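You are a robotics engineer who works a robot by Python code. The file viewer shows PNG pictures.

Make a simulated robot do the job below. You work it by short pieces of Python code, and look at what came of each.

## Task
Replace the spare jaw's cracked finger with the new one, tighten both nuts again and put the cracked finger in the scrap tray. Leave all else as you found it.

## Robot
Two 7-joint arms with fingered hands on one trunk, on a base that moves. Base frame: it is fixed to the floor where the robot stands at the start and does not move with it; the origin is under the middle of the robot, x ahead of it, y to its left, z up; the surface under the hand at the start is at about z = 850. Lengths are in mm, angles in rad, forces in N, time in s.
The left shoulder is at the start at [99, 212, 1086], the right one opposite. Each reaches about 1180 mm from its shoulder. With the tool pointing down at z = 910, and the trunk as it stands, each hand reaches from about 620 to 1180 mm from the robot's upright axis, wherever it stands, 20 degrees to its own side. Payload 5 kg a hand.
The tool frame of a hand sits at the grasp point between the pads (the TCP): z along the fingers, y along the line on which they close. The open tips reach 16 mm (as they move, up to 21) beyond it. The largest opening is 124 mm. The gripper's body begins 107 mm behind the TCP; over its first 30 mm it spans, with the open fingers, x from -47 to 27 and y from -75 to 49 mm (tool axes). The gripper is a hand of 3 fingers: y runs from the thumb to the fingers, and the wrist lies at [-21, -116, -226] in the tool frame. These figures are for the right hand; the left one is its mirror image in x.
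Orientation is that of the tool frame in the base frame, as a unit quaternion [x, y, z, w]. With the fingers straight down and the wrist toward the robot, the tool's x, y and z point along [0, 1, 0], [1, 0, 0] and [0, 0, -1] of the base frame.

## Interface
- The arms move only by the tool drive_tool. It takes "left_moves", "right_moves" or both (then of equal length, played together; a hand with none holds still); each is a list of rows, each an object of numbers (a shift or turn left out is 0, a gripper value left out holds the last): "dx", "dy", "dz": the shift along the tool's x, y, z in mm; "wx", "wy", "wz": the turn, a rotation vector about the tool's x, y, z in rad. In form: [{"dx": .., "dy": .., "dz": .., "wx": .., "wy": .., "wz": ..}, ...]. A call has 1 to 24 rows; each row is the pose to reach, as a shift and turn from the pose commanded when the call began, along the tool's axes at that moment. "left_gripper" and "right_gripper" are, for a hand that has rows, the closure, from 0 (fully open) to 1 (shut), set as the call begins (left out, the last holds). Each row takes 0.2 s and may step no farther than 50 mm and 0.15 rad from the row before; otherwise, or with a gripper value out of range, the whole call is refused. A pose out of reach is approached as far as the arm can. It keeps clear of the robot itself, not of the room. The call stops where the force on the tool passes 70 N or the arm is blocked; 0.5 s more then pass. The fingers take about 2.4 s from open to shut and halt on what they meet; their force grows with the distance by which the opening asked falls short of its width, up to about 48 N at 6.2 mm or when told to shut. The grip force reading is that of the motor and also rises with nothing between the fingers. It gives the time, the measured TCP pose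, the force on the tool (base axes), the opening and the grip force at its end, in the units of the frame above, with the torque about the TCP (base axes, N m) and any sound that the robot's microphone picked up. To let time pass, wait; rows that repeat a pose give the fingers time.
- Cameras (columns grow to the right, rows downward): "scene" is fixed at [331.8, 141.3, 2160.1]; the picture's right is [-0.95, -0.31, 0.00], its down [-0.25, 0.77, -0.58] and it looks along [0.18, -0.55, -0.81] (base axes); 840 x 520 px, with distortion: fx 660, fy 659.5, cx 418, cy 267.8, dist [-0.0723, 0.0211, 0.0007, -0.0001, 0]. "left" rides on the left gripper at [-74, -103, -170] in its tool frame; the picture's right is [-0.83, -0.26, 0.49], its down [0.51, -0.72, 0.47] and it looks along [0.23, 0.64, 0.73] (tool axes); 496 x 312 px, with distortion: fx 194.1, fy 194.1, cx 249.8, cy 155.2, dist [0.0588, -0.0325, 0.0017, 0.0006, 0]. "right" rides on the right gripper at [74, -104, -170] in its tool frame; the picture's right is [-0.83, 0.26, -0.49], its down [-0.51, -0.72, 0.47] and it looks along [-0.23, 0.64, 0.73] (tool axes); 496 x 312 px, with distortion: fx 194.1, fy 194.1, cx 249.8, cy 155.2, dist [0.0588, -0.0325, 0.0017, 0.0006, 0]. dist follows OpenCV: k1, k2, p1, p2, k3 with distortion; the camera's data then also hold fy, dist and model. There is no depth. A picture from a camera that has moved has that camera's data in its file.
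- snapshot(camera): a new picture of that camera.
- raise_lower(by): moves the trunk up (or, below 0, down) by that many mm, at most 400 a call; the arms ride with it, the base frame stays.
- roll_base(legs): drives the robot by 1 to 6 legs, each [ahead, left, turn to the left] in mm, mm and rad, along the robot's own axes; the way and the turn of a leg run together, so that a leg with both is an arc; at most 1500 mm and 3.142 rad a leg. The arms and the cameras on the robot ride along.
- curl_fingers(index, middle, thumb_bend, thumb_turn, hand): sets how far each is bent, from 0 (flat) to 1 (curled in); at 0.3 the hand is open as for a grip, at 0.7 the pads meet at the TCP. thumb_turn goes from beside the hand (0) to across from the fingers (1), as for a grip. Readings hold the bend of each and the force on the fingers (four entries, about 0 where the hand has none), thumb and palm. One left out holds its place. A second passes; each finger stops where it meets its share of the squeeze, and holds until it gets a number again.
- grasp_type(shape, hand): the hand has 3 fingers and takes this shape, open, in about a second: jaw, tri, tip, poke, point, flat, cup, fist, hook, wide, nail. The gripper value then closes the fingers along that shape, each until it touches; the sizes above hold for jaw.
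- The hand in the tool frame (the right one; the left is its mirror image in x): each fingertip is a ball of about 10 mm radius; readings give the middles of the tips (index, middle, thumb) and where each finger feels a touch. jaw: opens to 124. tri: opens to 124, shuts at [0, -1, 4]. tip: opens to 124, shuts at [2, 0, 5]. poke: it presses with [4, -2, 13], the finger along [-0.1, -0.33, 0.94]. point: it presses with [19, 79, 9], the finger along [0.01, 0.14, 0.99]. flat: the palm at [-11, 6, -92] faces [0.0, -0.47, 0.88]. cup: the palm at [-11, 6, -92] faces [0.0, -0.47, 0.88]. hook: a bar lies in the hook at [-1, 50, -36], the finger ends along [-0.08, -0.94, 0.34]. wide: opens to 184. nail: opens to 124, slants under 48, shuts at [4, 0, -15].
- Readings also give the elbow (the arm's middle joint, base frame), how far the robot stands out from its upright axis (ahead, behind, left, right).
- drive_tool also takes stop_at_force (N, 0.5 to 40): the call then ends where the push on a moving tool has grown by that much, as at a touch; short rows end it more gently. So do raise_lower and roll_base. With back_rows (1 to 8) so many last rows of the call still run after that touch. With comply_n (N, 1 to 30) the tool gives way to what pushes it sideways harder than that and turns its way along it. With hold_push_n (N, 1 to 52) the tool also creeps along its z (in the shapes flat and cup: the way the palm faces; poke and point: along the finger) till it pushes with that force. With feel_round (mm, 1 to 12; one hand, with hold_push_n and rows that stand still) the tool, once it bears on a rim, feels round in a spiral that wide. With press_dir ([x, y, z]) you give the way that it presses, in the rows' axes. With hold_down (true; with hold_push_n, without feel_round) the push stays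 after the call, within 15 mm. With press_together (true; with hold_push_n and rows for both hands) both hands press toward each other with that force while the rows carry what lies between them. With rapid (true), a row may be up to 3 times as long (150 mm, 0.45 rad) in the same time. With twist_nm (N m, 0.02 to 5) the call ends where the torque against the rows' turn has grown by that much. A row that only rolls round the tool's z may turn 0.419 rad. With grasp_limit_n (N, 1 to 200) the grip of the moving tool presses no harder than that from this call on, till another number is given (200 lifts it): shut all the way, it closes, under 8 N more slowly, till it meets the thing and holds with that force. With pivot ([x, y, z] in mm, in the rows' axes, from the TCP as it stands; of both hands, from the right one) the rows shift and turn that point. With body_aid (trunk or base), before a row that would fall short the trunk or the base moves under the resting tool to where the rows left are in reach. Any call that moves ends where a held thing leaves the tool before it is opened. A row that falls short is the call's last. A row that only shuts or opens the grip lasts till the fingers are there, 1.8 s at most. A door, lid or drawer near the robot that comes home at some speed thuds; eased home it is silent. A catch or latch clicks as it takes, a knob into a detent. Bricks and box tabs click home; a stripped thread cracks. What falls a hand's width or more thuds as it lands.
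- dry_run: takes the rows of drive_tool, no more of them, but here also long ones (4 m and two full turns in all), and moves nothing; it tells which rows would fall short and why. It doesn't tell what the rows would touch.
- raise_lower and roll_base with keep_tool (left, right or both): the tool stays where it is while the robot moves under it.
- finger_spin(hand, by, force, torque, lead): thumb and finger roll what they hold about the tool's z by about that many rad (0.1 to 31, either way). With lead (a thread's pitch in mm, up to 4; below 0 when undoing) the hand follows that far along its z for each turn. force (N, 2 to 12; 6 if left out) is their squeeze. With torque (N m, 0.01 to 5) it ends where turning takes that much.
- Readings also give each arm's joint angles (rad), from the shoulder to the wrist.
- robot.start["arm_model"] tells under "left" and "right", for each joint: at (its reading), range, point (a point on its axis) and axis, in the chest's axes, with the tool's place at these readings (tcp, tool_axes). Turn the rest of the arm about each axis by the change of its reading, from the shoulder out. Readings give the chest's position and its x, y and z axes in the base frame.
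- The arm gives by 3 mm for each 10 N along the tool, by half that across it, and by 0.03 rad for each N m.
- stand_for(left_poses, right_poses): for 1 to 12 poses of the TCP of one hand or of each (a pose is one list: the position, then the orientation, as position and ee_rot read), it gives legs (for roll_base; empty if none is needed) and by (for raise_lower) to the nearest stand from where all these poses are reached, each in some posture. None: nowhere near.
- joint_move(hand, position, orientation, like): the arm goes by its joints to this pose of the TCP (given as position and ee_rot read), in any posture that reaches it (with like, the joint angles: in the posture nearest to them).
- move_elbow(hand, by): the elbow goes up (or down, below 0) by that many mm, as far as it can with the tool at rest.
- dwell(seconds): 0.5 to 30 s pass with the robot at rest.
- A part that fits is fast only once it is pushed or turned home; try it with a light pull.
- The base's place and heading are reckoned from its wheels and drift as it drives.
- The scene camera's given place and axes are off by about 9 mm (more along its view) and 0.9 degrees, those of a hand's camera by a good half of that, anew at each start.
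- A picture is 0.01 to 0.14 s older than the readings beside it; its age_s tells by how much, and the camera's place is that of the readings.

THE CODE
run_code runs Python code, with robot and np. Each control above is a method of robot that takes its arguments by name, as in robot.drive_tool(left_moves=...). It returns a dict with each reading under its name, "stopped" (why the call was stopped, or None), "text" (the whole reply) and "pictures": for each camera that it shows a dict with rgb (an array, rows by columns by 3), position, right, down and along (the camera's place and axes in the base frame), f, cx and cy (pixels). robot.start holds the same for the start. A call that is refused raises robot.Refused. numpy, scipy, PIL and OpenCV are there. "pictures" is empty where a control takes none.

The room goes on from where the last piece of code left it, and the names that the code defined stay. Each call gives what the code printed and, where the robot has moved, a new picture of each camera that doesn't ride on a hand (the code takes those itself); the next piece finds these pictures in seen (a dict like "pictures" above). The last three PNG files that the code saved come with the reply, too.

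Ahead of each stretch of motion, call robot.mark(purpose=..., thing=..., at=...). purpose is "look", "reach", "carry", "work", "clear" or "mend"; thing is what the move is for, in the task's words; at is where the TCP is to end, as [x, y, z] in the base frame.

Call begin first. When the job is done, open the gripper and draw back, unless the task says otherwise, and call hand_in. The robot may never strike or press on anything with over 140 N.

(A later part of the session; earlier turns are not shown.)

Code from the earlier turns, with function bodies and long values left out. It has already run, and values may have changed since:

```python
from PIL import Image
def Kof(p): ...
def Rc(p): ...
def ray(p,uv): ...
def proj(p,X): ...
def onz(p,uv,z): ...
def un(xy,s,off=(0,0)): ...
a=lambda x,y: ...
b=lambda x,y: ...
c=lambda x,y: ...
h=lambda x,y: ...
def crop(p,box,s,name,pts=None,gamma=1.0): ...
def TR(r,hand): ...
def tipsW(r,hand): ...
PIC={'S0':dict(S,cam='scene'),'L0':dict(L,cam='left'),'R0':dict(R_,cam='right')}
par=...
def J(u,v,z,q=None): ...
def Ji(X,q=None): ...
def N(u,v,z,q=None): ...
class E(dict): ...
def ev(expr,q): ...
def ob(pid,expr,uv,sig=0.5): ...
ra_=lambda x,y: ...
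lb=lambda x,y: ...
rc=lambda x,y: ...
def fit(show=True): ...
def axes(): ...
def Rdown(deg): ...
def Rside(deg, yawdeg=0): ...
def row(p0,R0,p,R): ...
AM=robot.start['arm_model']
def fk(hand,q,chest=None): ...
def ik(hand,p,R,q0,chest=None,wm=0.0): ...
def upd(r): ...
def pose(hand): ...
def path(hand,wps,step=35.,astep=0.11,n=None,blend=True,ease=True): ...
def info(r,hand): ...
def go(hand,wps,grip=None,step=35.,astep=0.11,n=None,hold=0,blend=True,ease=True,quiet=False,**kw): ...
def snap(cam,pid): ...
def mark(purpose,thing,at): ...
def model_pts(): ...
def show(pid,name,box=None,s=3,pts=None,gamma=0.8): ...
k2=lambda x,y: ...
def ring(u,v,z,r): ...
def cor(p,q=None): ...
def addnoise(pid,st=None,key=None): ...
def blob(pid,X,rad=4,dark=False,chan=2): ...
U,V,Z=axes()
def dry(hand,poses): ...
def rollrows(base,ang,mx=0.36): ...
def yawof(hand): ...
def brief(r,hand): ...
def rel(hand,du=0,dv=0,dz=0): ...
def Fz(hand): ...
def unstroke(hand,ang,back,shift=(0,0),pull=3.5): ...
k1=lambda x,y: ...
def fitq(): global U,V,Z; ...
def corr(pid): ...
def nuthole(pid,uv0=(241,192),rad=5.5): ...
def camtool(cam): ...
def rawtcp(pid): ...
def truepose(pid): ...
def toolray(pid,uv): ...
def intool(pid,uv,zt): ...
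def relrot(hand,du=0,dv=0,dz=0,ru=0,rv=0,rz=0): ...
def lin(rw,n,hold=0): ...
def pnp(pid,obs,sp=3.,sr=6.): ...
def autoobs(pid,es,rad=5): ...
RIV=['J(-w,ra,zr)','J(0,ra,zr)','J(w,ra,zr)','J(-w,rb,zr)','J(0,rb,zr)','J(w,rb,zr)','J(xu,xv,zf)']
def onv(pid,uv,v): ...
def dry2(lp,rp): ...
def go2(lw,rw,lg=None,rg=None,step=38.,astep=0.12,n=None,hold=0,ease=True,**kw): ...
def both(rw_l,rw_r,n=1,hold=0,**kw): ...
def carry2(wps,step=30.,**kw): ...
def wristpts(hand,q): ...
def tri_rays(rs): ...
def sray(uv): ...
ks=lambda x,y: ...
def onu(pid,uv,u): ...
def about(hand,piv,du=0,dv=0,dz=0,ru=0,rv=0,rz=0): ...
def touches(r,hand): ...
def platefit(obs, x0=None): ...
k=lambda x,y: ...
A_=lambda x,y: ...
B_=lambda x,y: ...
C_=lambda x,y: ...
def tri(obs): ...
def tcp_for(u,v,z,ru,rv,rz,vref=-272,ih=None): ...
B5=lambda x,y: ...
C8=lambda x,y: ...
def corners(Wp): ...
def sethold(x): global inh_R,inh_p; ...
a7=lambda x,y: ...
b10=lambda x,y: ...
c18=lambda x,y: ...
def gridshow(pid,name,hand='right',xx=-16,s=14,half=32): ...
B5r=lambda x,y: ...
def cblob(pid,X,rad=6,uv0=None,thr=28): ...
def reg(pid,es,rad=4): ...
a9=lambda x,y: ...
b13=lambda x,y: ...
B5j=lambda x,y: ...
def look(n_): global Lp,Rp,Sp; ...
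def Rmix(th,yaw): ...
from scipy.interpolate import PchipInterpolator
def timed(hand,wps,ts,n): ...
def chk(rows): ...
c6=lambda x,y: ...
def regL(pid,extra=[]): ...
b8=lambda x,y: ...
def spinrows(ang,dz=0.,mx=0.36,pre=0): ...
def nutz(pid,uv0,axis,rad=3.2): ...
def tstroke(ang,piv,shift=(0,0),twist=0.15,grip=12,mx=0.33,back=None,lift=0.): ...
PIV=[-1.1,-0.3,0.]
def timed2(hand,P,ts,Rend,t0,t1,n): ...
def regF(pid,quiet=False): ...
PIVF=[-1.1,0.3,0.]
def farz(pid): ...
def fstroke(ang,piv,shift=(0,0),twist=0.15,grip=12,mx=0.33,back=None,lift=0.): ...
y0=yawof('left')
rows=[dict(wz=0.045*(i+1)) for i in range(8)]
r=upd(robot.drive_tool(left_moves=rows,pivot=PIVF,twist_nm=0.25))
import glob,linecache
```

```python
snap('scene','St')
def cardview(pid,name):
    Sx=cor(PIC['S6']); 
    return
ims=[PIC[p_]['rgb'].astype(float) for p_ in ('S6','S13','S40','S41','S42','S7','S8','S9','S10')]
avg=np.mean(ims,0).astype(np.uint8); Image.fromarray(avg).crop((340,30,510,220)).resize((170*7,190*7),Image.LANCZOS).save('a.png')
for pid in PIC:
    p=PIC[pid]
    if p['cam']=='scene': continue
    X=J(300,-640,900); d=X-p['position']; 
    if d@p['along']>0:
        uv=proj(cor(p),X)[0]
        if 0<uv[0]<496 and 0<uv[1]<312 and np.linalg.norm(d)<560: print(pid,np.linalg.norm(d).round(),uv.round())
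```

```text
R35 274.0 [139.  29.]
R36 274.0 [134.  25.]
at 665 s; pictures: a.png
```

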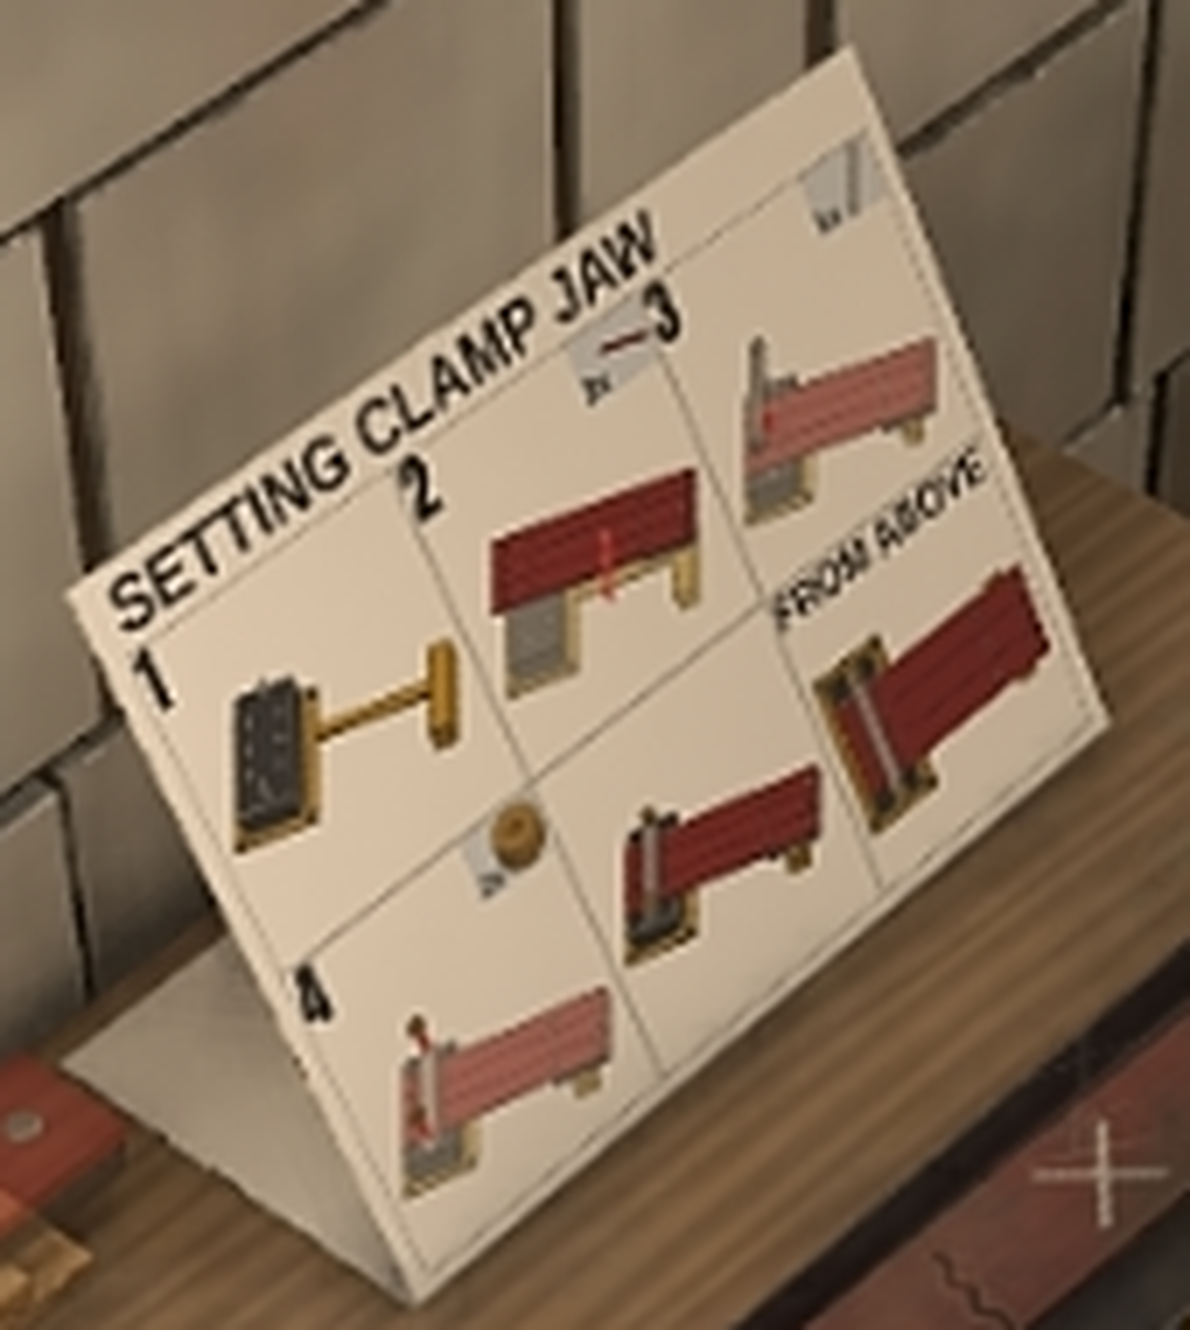

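```python
y0=yawof('left')
rows=[dict(wz=0.045*(i+1)) for i in range(8)]
r=upd(robot.drive_tool(left_moves=rows,pivot=PIVF,twist_nm=0.22)); info(r,'left'); print('turned',y0-yawof('left'))
snap('left','Lg3'); show('Lg3','a.png',s=3)
```

```text
left t 666.5 stop: None J [110.52   0.55 949.1 ] z_J [0.007, 0.008, -1.0] y_J [0.47, -0.883, -0.004]
   F [-1.27  0.63  1.  ] T [-0.03 -0.05  0.44] w 27.2 g 23.9 bend [0.61, 1.0, 0.62, 1.0] ff [22.2, 0.1, 0.0, 0.1, 23.5, 0.0]
   tips [[-2.3, 23.0, 4.9], [12.6, -2.8, -70.7], [0.3, -23.5, 4.0]] q [2.351, -0.141, -1.436, 0.796, 1.911, -1.187, -0.604] chest [92.8, 0.9, 1058.4]
   >> left_touch: [[-4.3, 16.8, 5.1], -, [1.3, -16.2, 3.6]]
   >> left joints allow a turn about the tool's z of: [0.349, -2.094]
turned 20.453715167457226
at 667 s; pictures: scene, a.png
```

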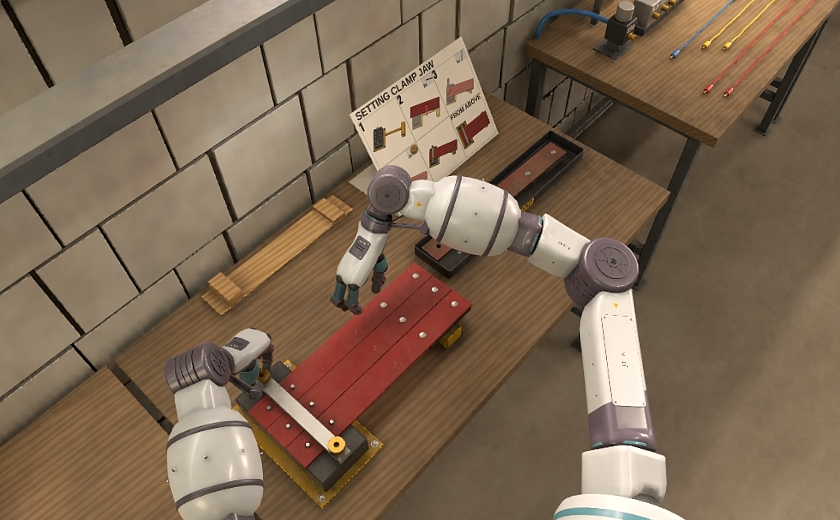

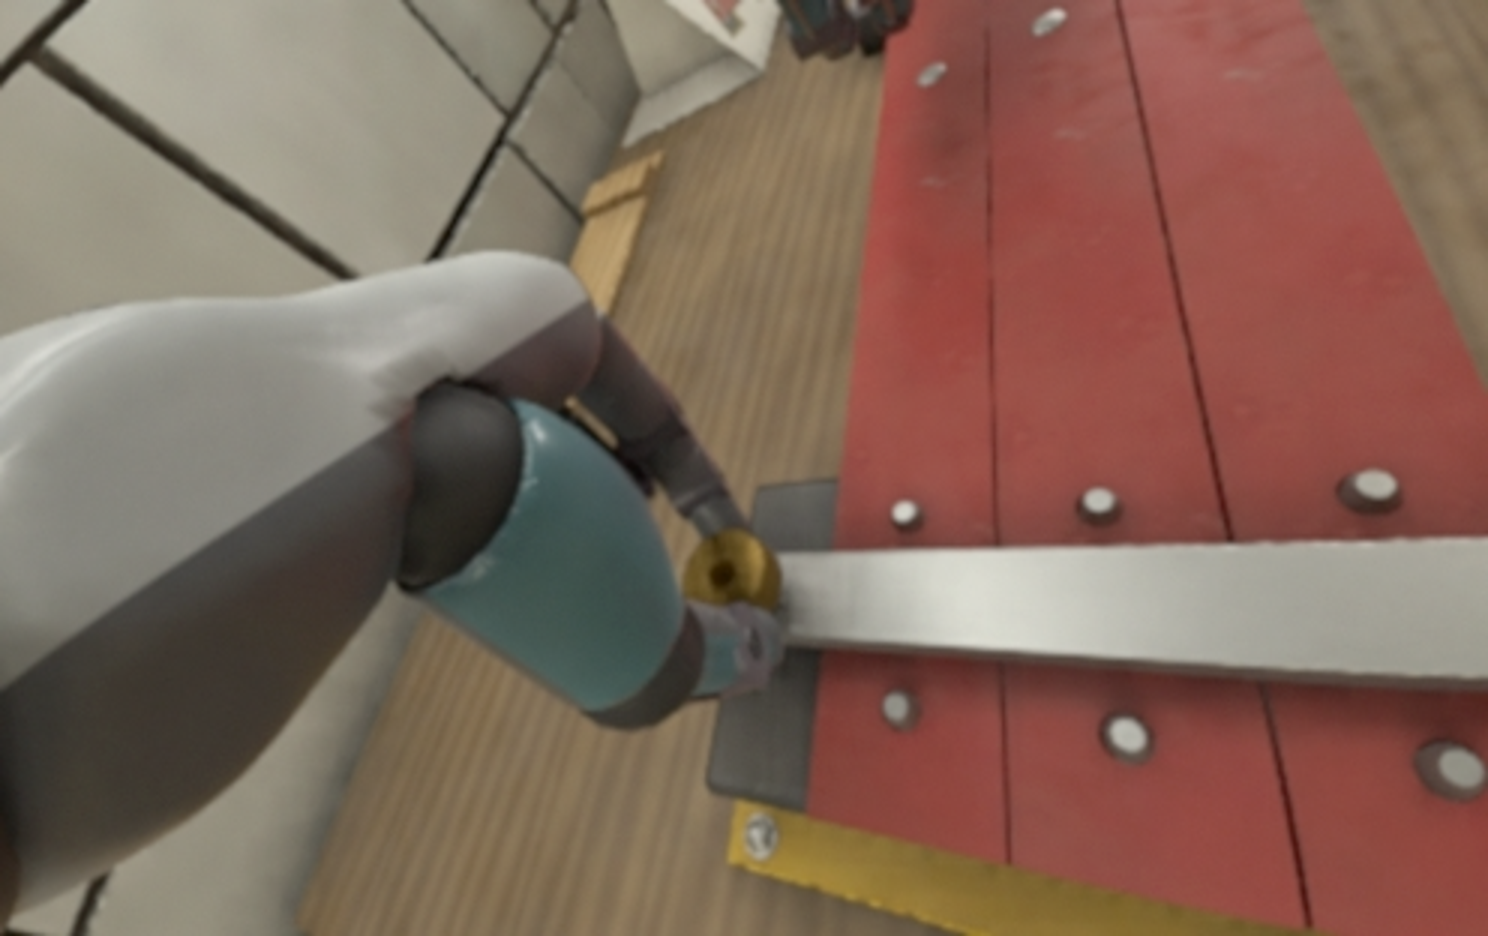

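```python
pl,Rl=pose('left'); y0=yawof('left')
def tonear(yaw,n=16):
    Rg=Rdown(yaw); tgt=J(-112.6,-0.3,949.8)-Rg@np.array(PIV)
    f=PchipInterpolator([0,1.5,4,8,12,n],np.array([pl,pl,pl+29*Z,J(0,0,988),tgt+30*Z,tgt]))
    ang=-np.radians(yaw-y0); g=lambda t:np.interp(t,[2,4,n-3,n-1],[0,1/(n-5),1-1/(n-5),1]); out=[]
    for i in range(n):
        d=Rl.T@(f(i+1)-pl); out.append(dict(dx=float(d[0]),dy=float(d[1]),dz=float(d[2]),wz=float(ang*g(i+1))))
    return out
for yaw in (60,75,90):
    A=tonear(yaw,18); chk(A); print(yaw,robot.dry_run(left_moves=A)['text'].split('\n')[0])
    q,e=ik('left',J(-112,0,950),Rdown(yaw),np.array([2.634,-0.007,-1.707,1.745,1.393,-1.67,2.058]),wm=3); print('   ',q.round(2),round(e,1))
print(AM['left']['range'])
```

```text
max step 37.3 max turn 0.164
60 every row is in reach
    [ 2.71 -0.08 -1.74  1.65  1.55 -1.77  2.27] 0.0
max step 37.3 max turn 0.184
75 every row is in reach
    [ 2.75 -0.15 -1.8   1.55  1.7  -1.82  2.45] 0.0
max step 37.4 max turn 0.204
90 every row is in reach
    [ 2.78 -0.21 -1.86  1.44  1.87 -1.86  2.63] 0.1
[[-1.15192, 2.96706], [-0.40143, 2.56563], [-2.56563, 2.56563], [0.03491, 2.51327], [-2.86234, 2.86234], [-2.00713, 2.00713], [-3.00197, 3.00197]]
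at 667 s; pictures: scene
```

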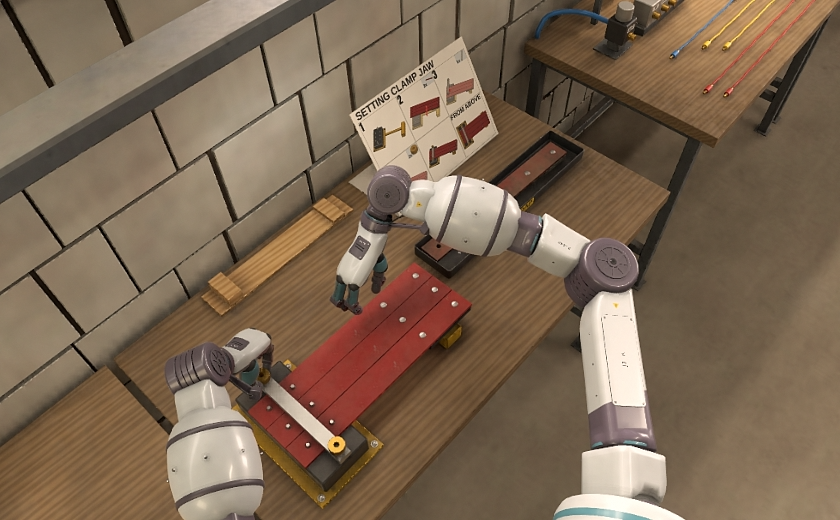

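```python
mark('reach','near nut',J(-112,0,949.8))
try: r=upd(robot.drive_tool(left_moves=tonear(85,18),left_gripper=0.6))
except robot.Refused as e:
    print('refused',e); r=upd(robot.drive_tool(left_moves=tonear(85,24),left_gripper=0.6))
info(r,'left'); snap('left','L56'); uv=nuthole('L56'); print(uv,intool('L56',uv,-3.5).round(1),intool('L56',uv,-4.5).round(1))
regL('L56'); print(Ji(truepose('L56')[0]))
show('L56','a.png',s=3)
```

```text
refused row 5 steps farther than a row can; nothing moved
left t 672.8 stop: None J [-112.73    3.95  950.7 ] z_J [0.007, 0.007, -1.0] y_J [0.101, 0.995, 0.008]
   F [-0.05 -0.13  0.1 ] T [0.   0.   0.01] w 49.0 g 0.0 bend [0.53, 0.93, 0.54, 1.0] ff [0.1, 0.0, 0.0, 0.1, 0.1, 0.0]
   tips [[-0.5, 33.9, 4.5], [11.7, -3.9, -56.7], [-0.8, -36.3, 4.2]] q [2.606, -0.147, -1.679, 1.496, 1.623, -2.014, 2.592] chest [91.7, -0.0, 1063.6]
   >> left joints allow a turn about the tool's z of: [5.236, -0.698]
[241.58 195.25] [-0.5 -4.9 -3.5] [-0.9 -5.5 -4.5]
L56 pnp [ 0.4  -0.57 -1.44 -0.85 -0.23 -0.43] res 0.46
L56 pnp [ 0.19 -0.89 -1.07 -0.53 -0.06 -0.63] res 0.23
[('J(0,d,zpt)', [-0.2, -0.1]), ('J(0,-d,zpt)', [0.1, 0.0]), ('J(w,d,zpt)', [-0.2, 0.1]), ('J(w,-d,zpt)', [0.2, 0.1]), ('J(-w,d,zpt)', [-0.2, -0.2]), ('J(-w,-d,zpt)', [0.1, -0.1])]
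[-111.31    4.26  950.52]
at 673 s; pictures: scene, a.png
```

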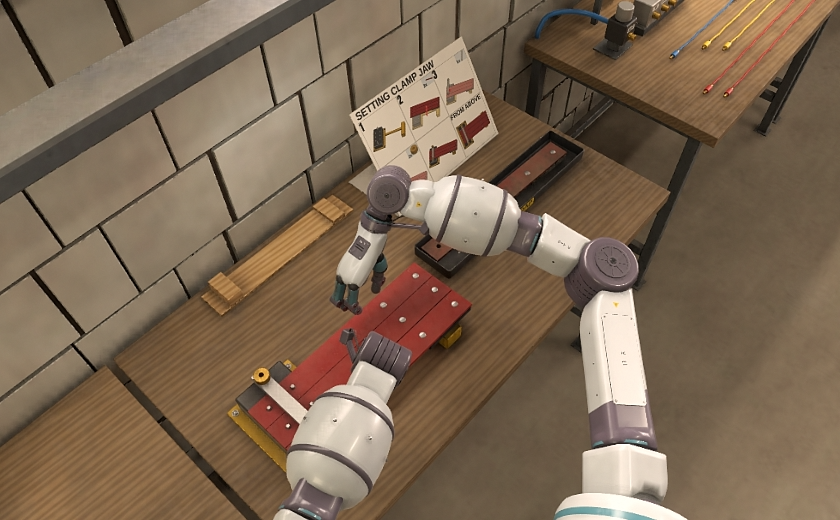

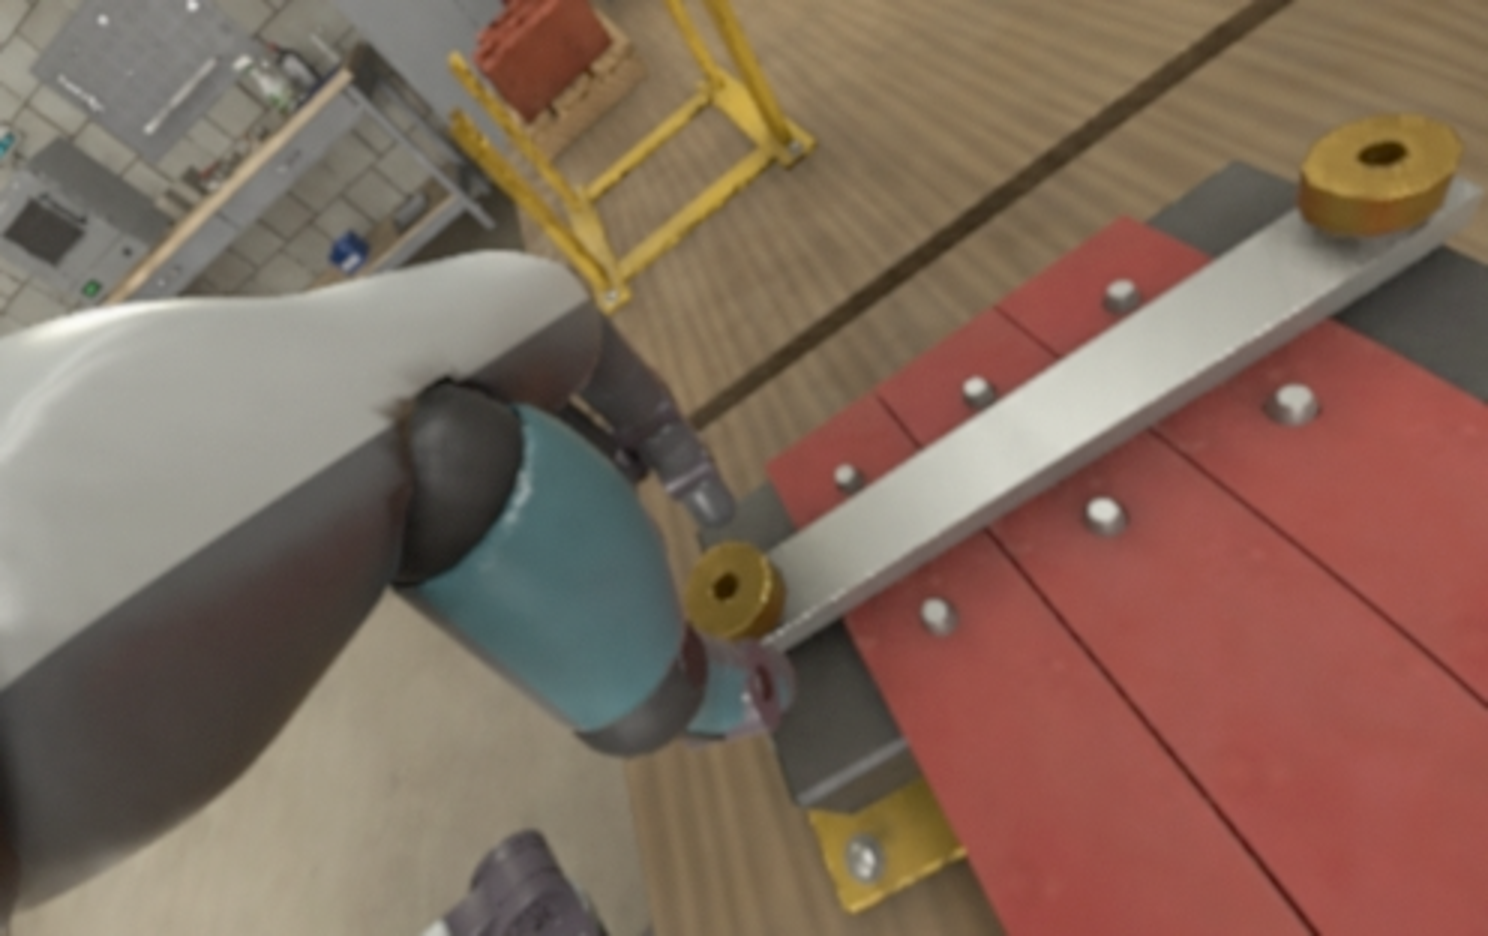

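```python
b_=rel('left',-1.6,-3.8,-0.8)
r=upd(robot.drive_tool(left_moves=[dict({k:v*0.6 for k,v in b_.items()},wz=0.08),dict(b_,wz=0.14)])); info(r,'left')
snap('left','L57'); uv=nuthole('L57'); off_=intool('L57',uv,-3.7); print(uv,off_.round(1))
if abs(off_[1]+0.3)<1.8 and abs(off_[0]+1.1)<1.8:
    r=upd(robot.drive_tool(left_moves=[dict(dz=0.)]*2,left_gripper=1.0,grasp_limit_n=28)); brief(r,'left')
```

```text
left t 673.9 stop: None J [-115.47    0.31  950.6 ] z_J [0.005, 0.007, -1.0] y_J [0.237, 0.972, 0.008]
   F [-0.32 -0.26 -0.5 ] T [-0.01 -0.02  0.  ] w 49.0 g 0.1 bend [0.53, 0.93, 0.54, 1.0] ff [0.0, 0.1, 0.0, 0.1, 0.0, 0.0]
   tips [[-0.5, 33.9, 4.5], [11.7, -3.9, -56.7], [-0.8, -36.3, 4.2]] q [2.63, -0.129, -1.681, 1.55, 1.583, -1.962, 2.487] chest [91.6, 0.4, 1059.4]
   >> left joints allow a turn about the tool's z of: [5.061, -0.873]
[241.93 190.54] [-2.3 -0.3 -3.7]
t 675.8 None J [-115.93    0.1   950.1 ] yaw 76 F [-1.44  1.   -0.5 ] Tz 0.09 w 25.8 ff 23.9 24.3 left_touch: [[-2.5, 15.7, 4.7], -, [-1.8, -16.3, 3.1]]
at 676 s; pictures: scene
```

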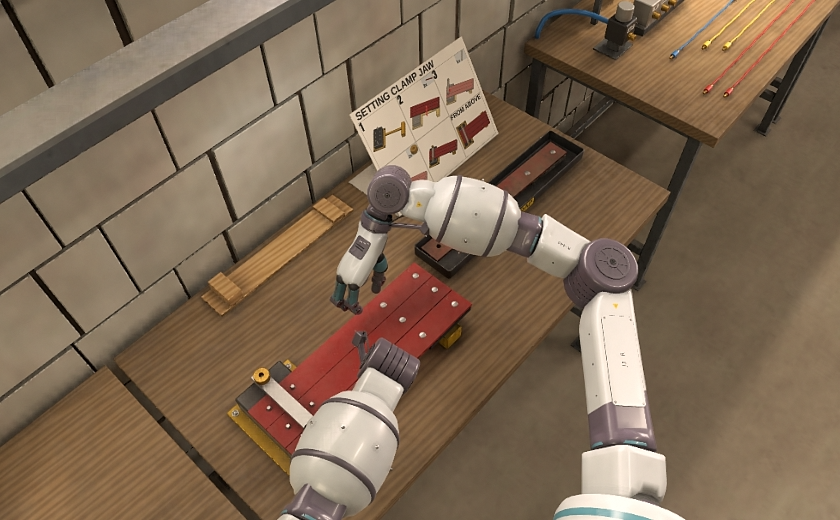

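```python
mark('work','near nut',J(-112,0,949.3))
PIV=[-1.7,-0.3,0.]; y0=yawof('left'); yN0=y0
r=upd(robot.drive_tool(left_moves=spinrows(np.radians(203),0.7,0.16),pivot=PIV,twist_nm=0.13)); info(r,'left'); print('turned',y0-yawof('left'))
```

```text
left t 678.3 stop: stopped in row 9 (left hand): the torque grew by the amount asked; the commanded pose is now the measured one J [-113.11    1.15  950.2 ] z_J [0.006, 0.015, -1.0] y_J [0.988, 0.153, 0.008]
   F [-1.3   2.16  0.1 ] T [ 0.05 -0.08  0.16] w 24.9 g 27.9 bend [0.62, 1.0, 0.61, 1.0] ff [25.3, 0.0, 0.1, 0.0, 26.1, 0.0]
   tips [[-5.0, 20.9, 5.3], [12.1, -3.3, -71.6], [-4.0, -23.9, 3.0]] q [2.578, 0.141, -1.637, 1.873, 1.237, -1.405, 1.522] chest [90.4, 0.3, 1065.8]
   >> left_touch: [[-5.0, 14.8, 5.4], -, [-4.3, -16.5, 2.6]]
   >> left joints allow a turn about the tool's z of: [4.014, -2.094]
   >> stopped in row 9 (left hand): the torque grew by the amount asked; the commanded pose is now the measured one
turned 67.51905788042625
at 678 s; pictures: scene
```

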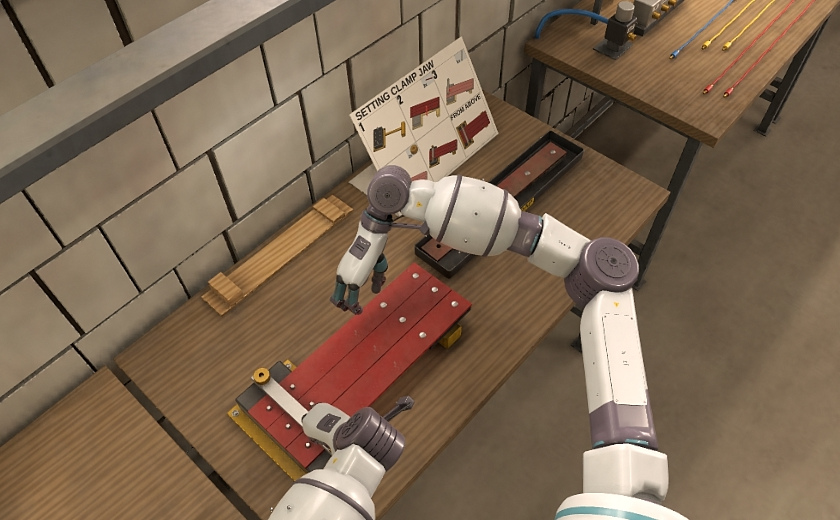

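```python
y0=yawof('left')
rows=[dict(dx=-2.2*min(1,(i+1)/3),wz=0.05*(i+1)) for i in range(14)]
r=upd(robot.drive_tool(left_moves=rows,pivot=[-2.2,-0.6,0.],twist_nm=0.33)); info(r,'left'); print('turned',y0-yawof('left'))
snap('left','Lg4'); show('Lg4','a.png',s=3)
```

```text
left t 681.5 stop: None J [-111.45    0.14  949.1 ] z_J [0.006, 0.011, -1.0] y_J [0.861, -0.509, -0.0]
   F [-1.88  4.42  0.6 ] T [ 0.01 -0.02  0.31] w 25.0 g 27.4 bend [0.63, 1.0, 0.61, 1.0] ff [25.0, 0.0, 0.1, 0.1, 28.6, 0.1]
   tips [[-4.1, 20.0, 5.2], [12.1, -3.3, -71.6], [-5.8, -25.8, 3.1]] q [2.463, 0.258, -1.566, 1.845, 1.381, -1.07, 0.737] chest [89.7, 0.5, 1069.8]
   >> left_touch: [[-4.8, 13.7, 5.2], -, [-4.0, -16.6, 2.2]]
   >> left joints allow a turn about the tool's z of: [3.316, -2.793]
turned 39.39501537151452
at 681 s; pictures: scene, a.png
```

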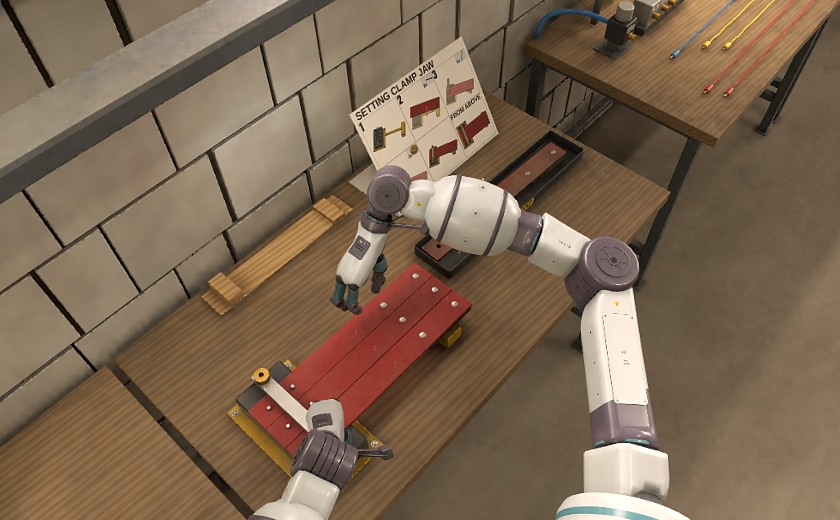

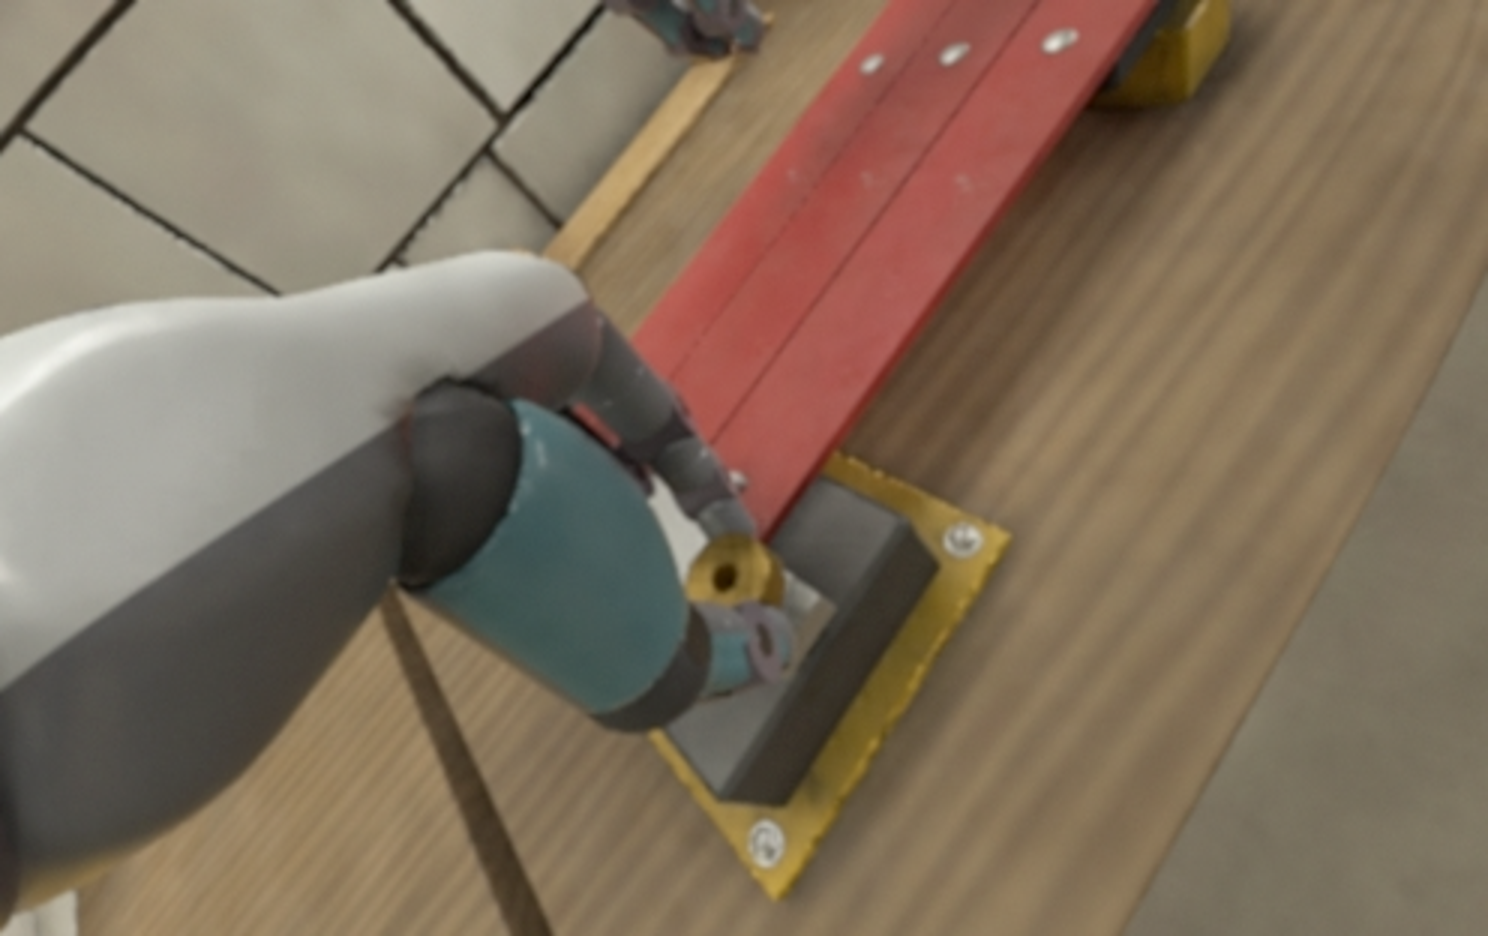

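```python
y0=yawof('left')
rows=[dict(dx=0.8*min(1,(i+1)/3),dy=-0.8*min(1,(i+1)/3),wz=0.048*(i+1)) for i in range(11)]
r=upd(robot.drive_tool(left_moves=rows,pivot=[-1.5,-0.8,0.],twist_nm=0.24)); info(r,'left'); print('turned',y0-yawof('left'),'in this grip',yN0-yawof('left'))
snap('left','Lg5'); show('Lg5','a.png',s=3)
```

```text
left t 684.5 stop: None J [-115.53   -3.23  950.6 ] z_J [0.009, 0.009, -1.0] y_J [0.477, -0.879, -0.004]
   F [-10.81  -2.78  -0.3 ] T [-0.08  0.01  0.14] w 24.0 g 28.2 bend [0.64, 1.0, 0.61, 1.0] ff [21.1, 0.1, 0.1, 0.1, 26.2, 0.0]
   tips [[-5.4, 18.2, 4.6], [12.1, -3.3, -71.6], [-1.4, -23.9, 3.3]] q [2.374, 0.258, -1.471, 1.719, 1.731, -1.044, -0.024] chest [89.1, -0.6, 1062.3]
   >> left_touch: [[-1.8, 12.5, 4.4], -, [0.1, -16.6, 3.1]]
   >> left joints allow a turn about the tool's z of: [2.793, -3.316]
turned 30.922833190469834 in this grip 137.8369064424106
at 684 s; pictures: scene, a.png
```

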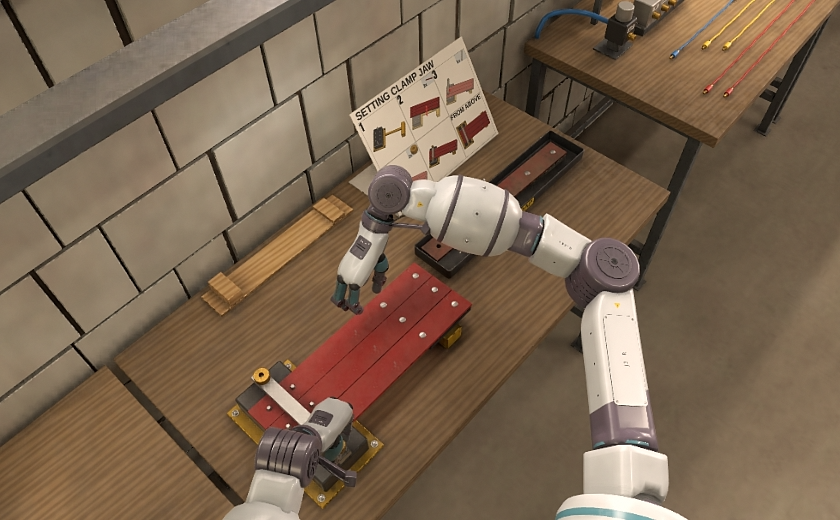

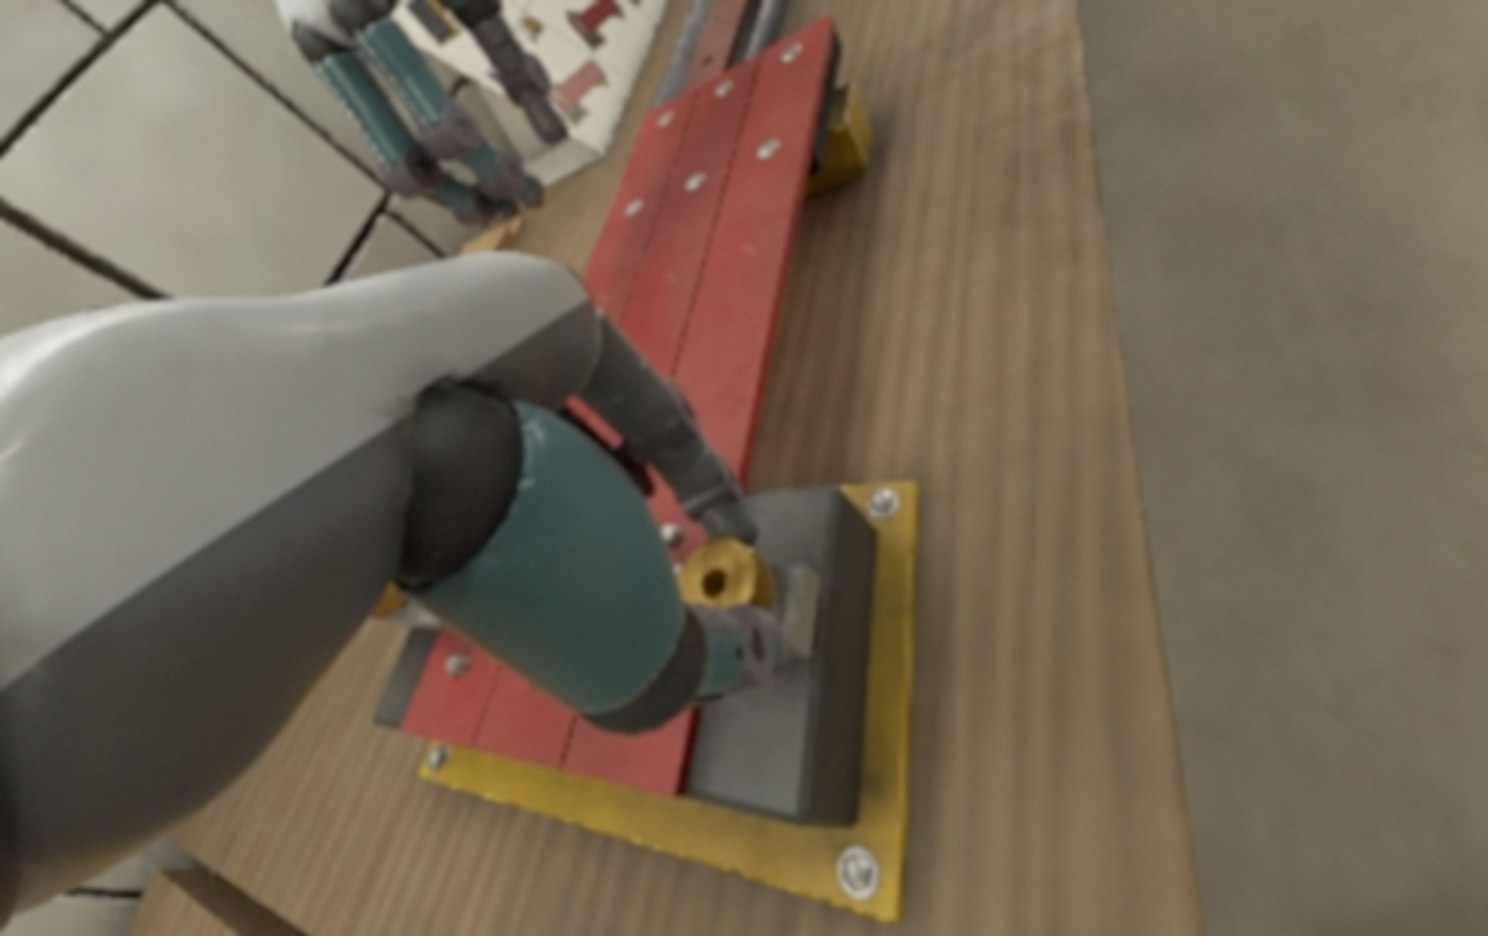

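```python
print([l for l in r['text'].split('\n') if 'sound' in l.lower() or 'crack' in l.lower() or 'heard' in l.lower()], [k for k in r.keys() if 'sound' in k])
mark('mend','near nut',J(-112,0,949.3))
r=upd(robot.drive_tool(left_moves=[dict(dz=0.)],left_gripper=0.63)); info(r,'left')
snap('left','L58'); uv=nuthole('L58',(240,193)); off_=intool('L58',uv,-3.5); print(uv,off_.round(1))
o=[('J(-su,sv,zs)',cblob('L58',J(-par['su'],par['sv'],par['zs']),9,thr=45)),('J(-su,-sv2,zs)',cblob('L58',J(-par['su'],-par['sv2'],par['zs']),7,thr=45))]+autoobs('L58',RIV[:6],3.5)
pnp('L58',o,1.5,3); tp,Rt_=truepose('L58'); print('TCP',Ji(tp),'axis in tool',(Rt_.T@(J(-112,0,952.7)-tp)).round(1))
show('L58','a.png',s=3,pts=np.array([J(-112,0,952.7)]+[ev(e,par) for e,_ in o]))
```

```text
[] []
left t 686.5 stop: None J [-114.13   -2.93  949.7 ] z_J [0.007, 0.008, -1.0] y_J [0.477, -0.879, -0.004]
   F [ 0.5   0.11 -0.5 ] T [ 0.03 -0.01  0.  ] w 47.2 g 0.1 bend [0.54, 0.93, 0.55, 1.0] ff [0.0, 0.1, 0.0, 0.0, 0.1, 0.1]
   tips [[-0.9, 32.8, 5.5], [12.3, -3.3, -57.5], [0.3, -33.7, 3.5]] q [2.372, 0.258, -1.47, 1.719, 1.73, -1.044, -0.024] chest [91.2, 0.1, 1062.0]
   >> left_mean force: [-3.36, 0.69, 0.14]
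   >> right_mean force: [-0.07, 0.02, -0.09]
   >> left joints allow a turn about the tool's z of: [2.793, -3.316]
[238.35 193.03] [ 2.4 -0.7 -3.5]
L58 pnp [ 1.17  0.1  -0.43 -1.51 -0.4  -1.63] res 0.59
TCP [-113.51   -2.3   948.5 ] axis in tool [ 2.5 -1.3 -4.2]
at 687 s; pictures: scene, a.png
```

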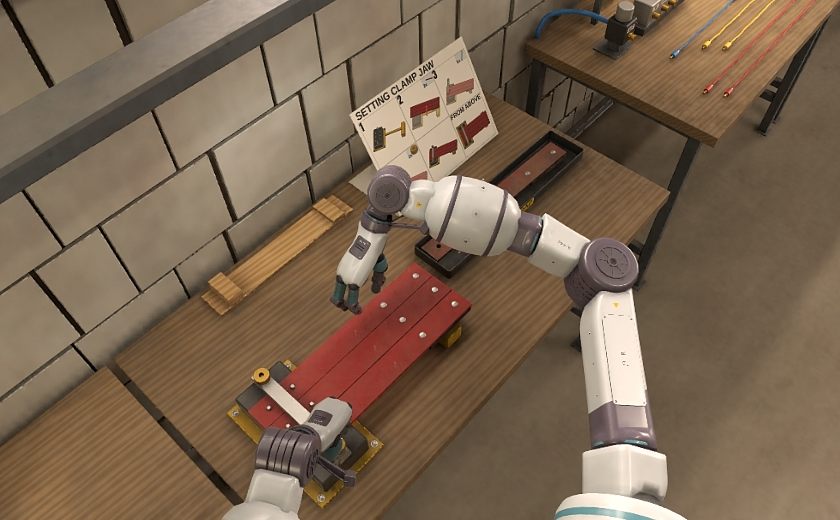

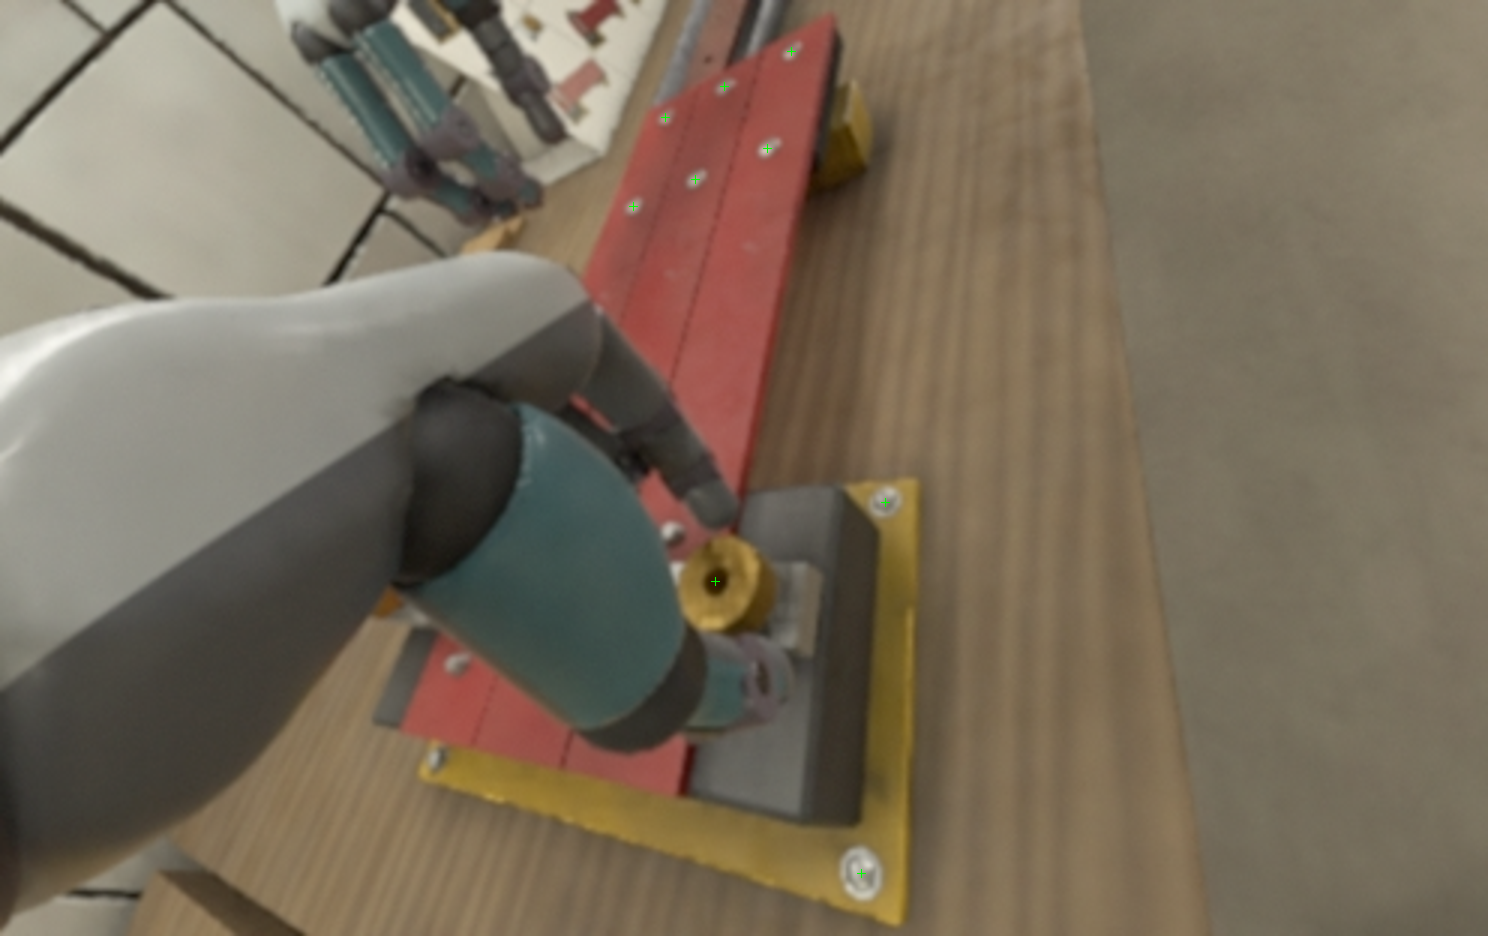

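```python
PIV=[-1.2,-0.3,0.]
rows=[dict(dx=3.6*f,dy=-0.6*f,dz=-0.3*f,wz=-0.5*f) for f in (0.25,0.5,0.75,1.0)]
r=upd(robot.drive_tool(left_moves=rows,pivot=PIV)); brief(r,'left')
snap('left','L59'); uv=nuthole('L59'); off_=intool('L59',uv,-3.8); print(uv,off_.round(1))
if abs(off_[1]+0.3)<1.5 and abs(off_[0]+1.2)<1.0:
    r=upd(robot.drive_tool(left_moves=[dict(dz=0.)]*2,left_gripper=1.0,grasp_limit_n=27)); info(r,'left')
```

```text
t 688.2 None J [-108.18    1.4   951.5 ] yaw -33 F [0.36 0.16 0.8 ] Tz 0.01 w 47.1 ff 0.0 0.1
[244.14 191.88] [-4.3 -3.  -3.8]
at 688 s; pictures: scene
```

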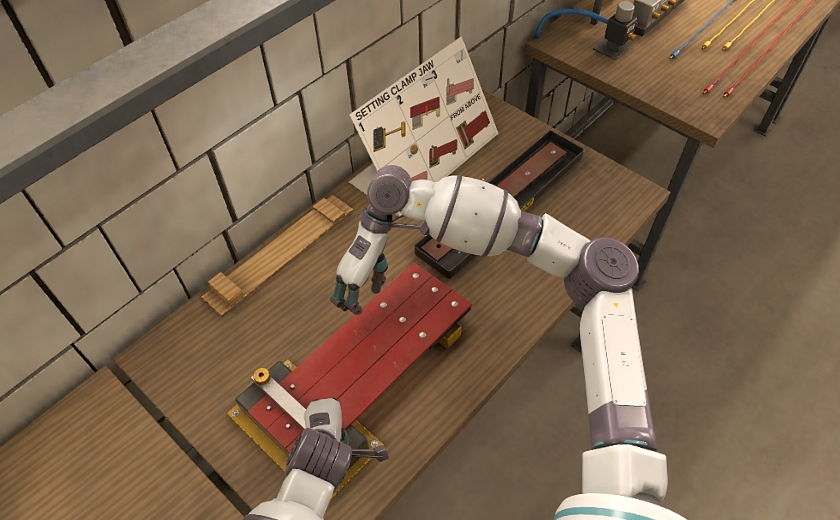

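```python
def centre(pid):
    snap('left',pid); uv=nuthole(pid,(242,192))
    o=[]
    for e,rad in (('J(-su,sv,zs)',9),('J(-su,-sv2,zs)',7)):
        c_=cblob(pid,ev(e,par),rad,thr=45)
        if c_ is not None and np.linalg.norm(c_-proj(cor(PIC[pid]),ev(e,par))[0])<5: o.append((e,c_))
    o+=autoobs(pid,RIV[:6],3.5); pnp(pid,o,1.5,3); tp,Rt_=truepose(pid); a_=Rt_.T@(J(-112,0,952.7)-tp)
    print(len(o),'TCP',Ji(tp).round(1),'axis in tool',a_.round(1),'from hole',intool(pid,uv,a_[2]).round(1),uv.round(1)); return (a_+intool(pid,uv,a_[2]))/2
off_=centre('L60')
```

```text
numpy/_core/fromnumeric.py:3860: RuntimeWarning: Mean of empty slice.
  return _methods._mean(a, axis=axis, dtype=dtype,
numpy/_core/_methods.py:144: RuntimeWarning: invalid value encountered in scalar divide
  ret = ret.dtype.type(ret / rcount)
L60 pnp [-0.14  0.95 -0.45 -0.49 -0.35 -2.45] res 0.62
5 TCP [-107.8    1.8  950.2] axis in tool [-3.8 -2.6 -2.6] from hole [-3.8 -2.2 -2.6] [244.2 191.8]
at 688 s; pictures: none, as the robot has not moved
```

```python
r=upd(robot.drive_tool(left_moves=[dict(dx=-1.2,dy=-1.0,dz=0.5,wz=0.03),dict(dx=-2.0,dy=-1.8,dz=1.0,wz=0.06)],pivot=PIV)); brief(r,'left')
off_=centre('L61')
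if abs(off_[1]+0.3)<1.5 and -2.6<off_[0]<-0.3:
    r=upd(robot.drive_tool(left_moves=[dict(dz=0.)]*2,left_gripper=1.0,grasp_limit_n=27)); info(r,'left')
```

```text
t 689.1 None J [-111.04    0.44  949.  ] yaw -36 F [0.51 0.34 0.8 ] Tz 0.01 w 47.1 ff 0.0 0.1
L61 pnp [ 0.02 -0.33 -0.24 -0.16 -0.14 -1.32] res 0.47
5 TCP [-110.7   -0.1  948.6] axis in tool [-0.7 -1.1 -4.1] from hole [-1.  -0.5 -4.1] [240.7 191.2]
left t 691.8 stop: None J [-111.06    0.98  948.6 ] z_J [0.003, 0.013, -1.0] y_J [0.804, -0.594, -0.005]
   F [-1.56 -0.92 -0.3 ] T [-0.   -0.02 -0.07] w 27.3 g 26.9 bend [0.63, 1.0, 0.6, 1.0] ff [23.0, 0.0, 0.0, 0.0, 23.5, 0.0]
   tips [[-1.5, 21.4, 3.7], [13.0, -1.0, -70.2], [0.2, -24.9, 2.9]] q [2.487, 0.265, -1.58, 1.826, 1.468, -1.019, 0.599] chest [91.3, 0.1, 1061.6]
   >> left_mean force: [-0.43, 0.4, -0.09]
   >> left_touch: [[-0.1, 14.6, 5.3], -, [-1.1, -16.5, 4.0]]
   >> right_mean force: [-0.09, 0.08, -0.03]
   >> left joints allow a turn about the tool's z of: [3.142, -2.793]
at 692 s; pictures: scene
```

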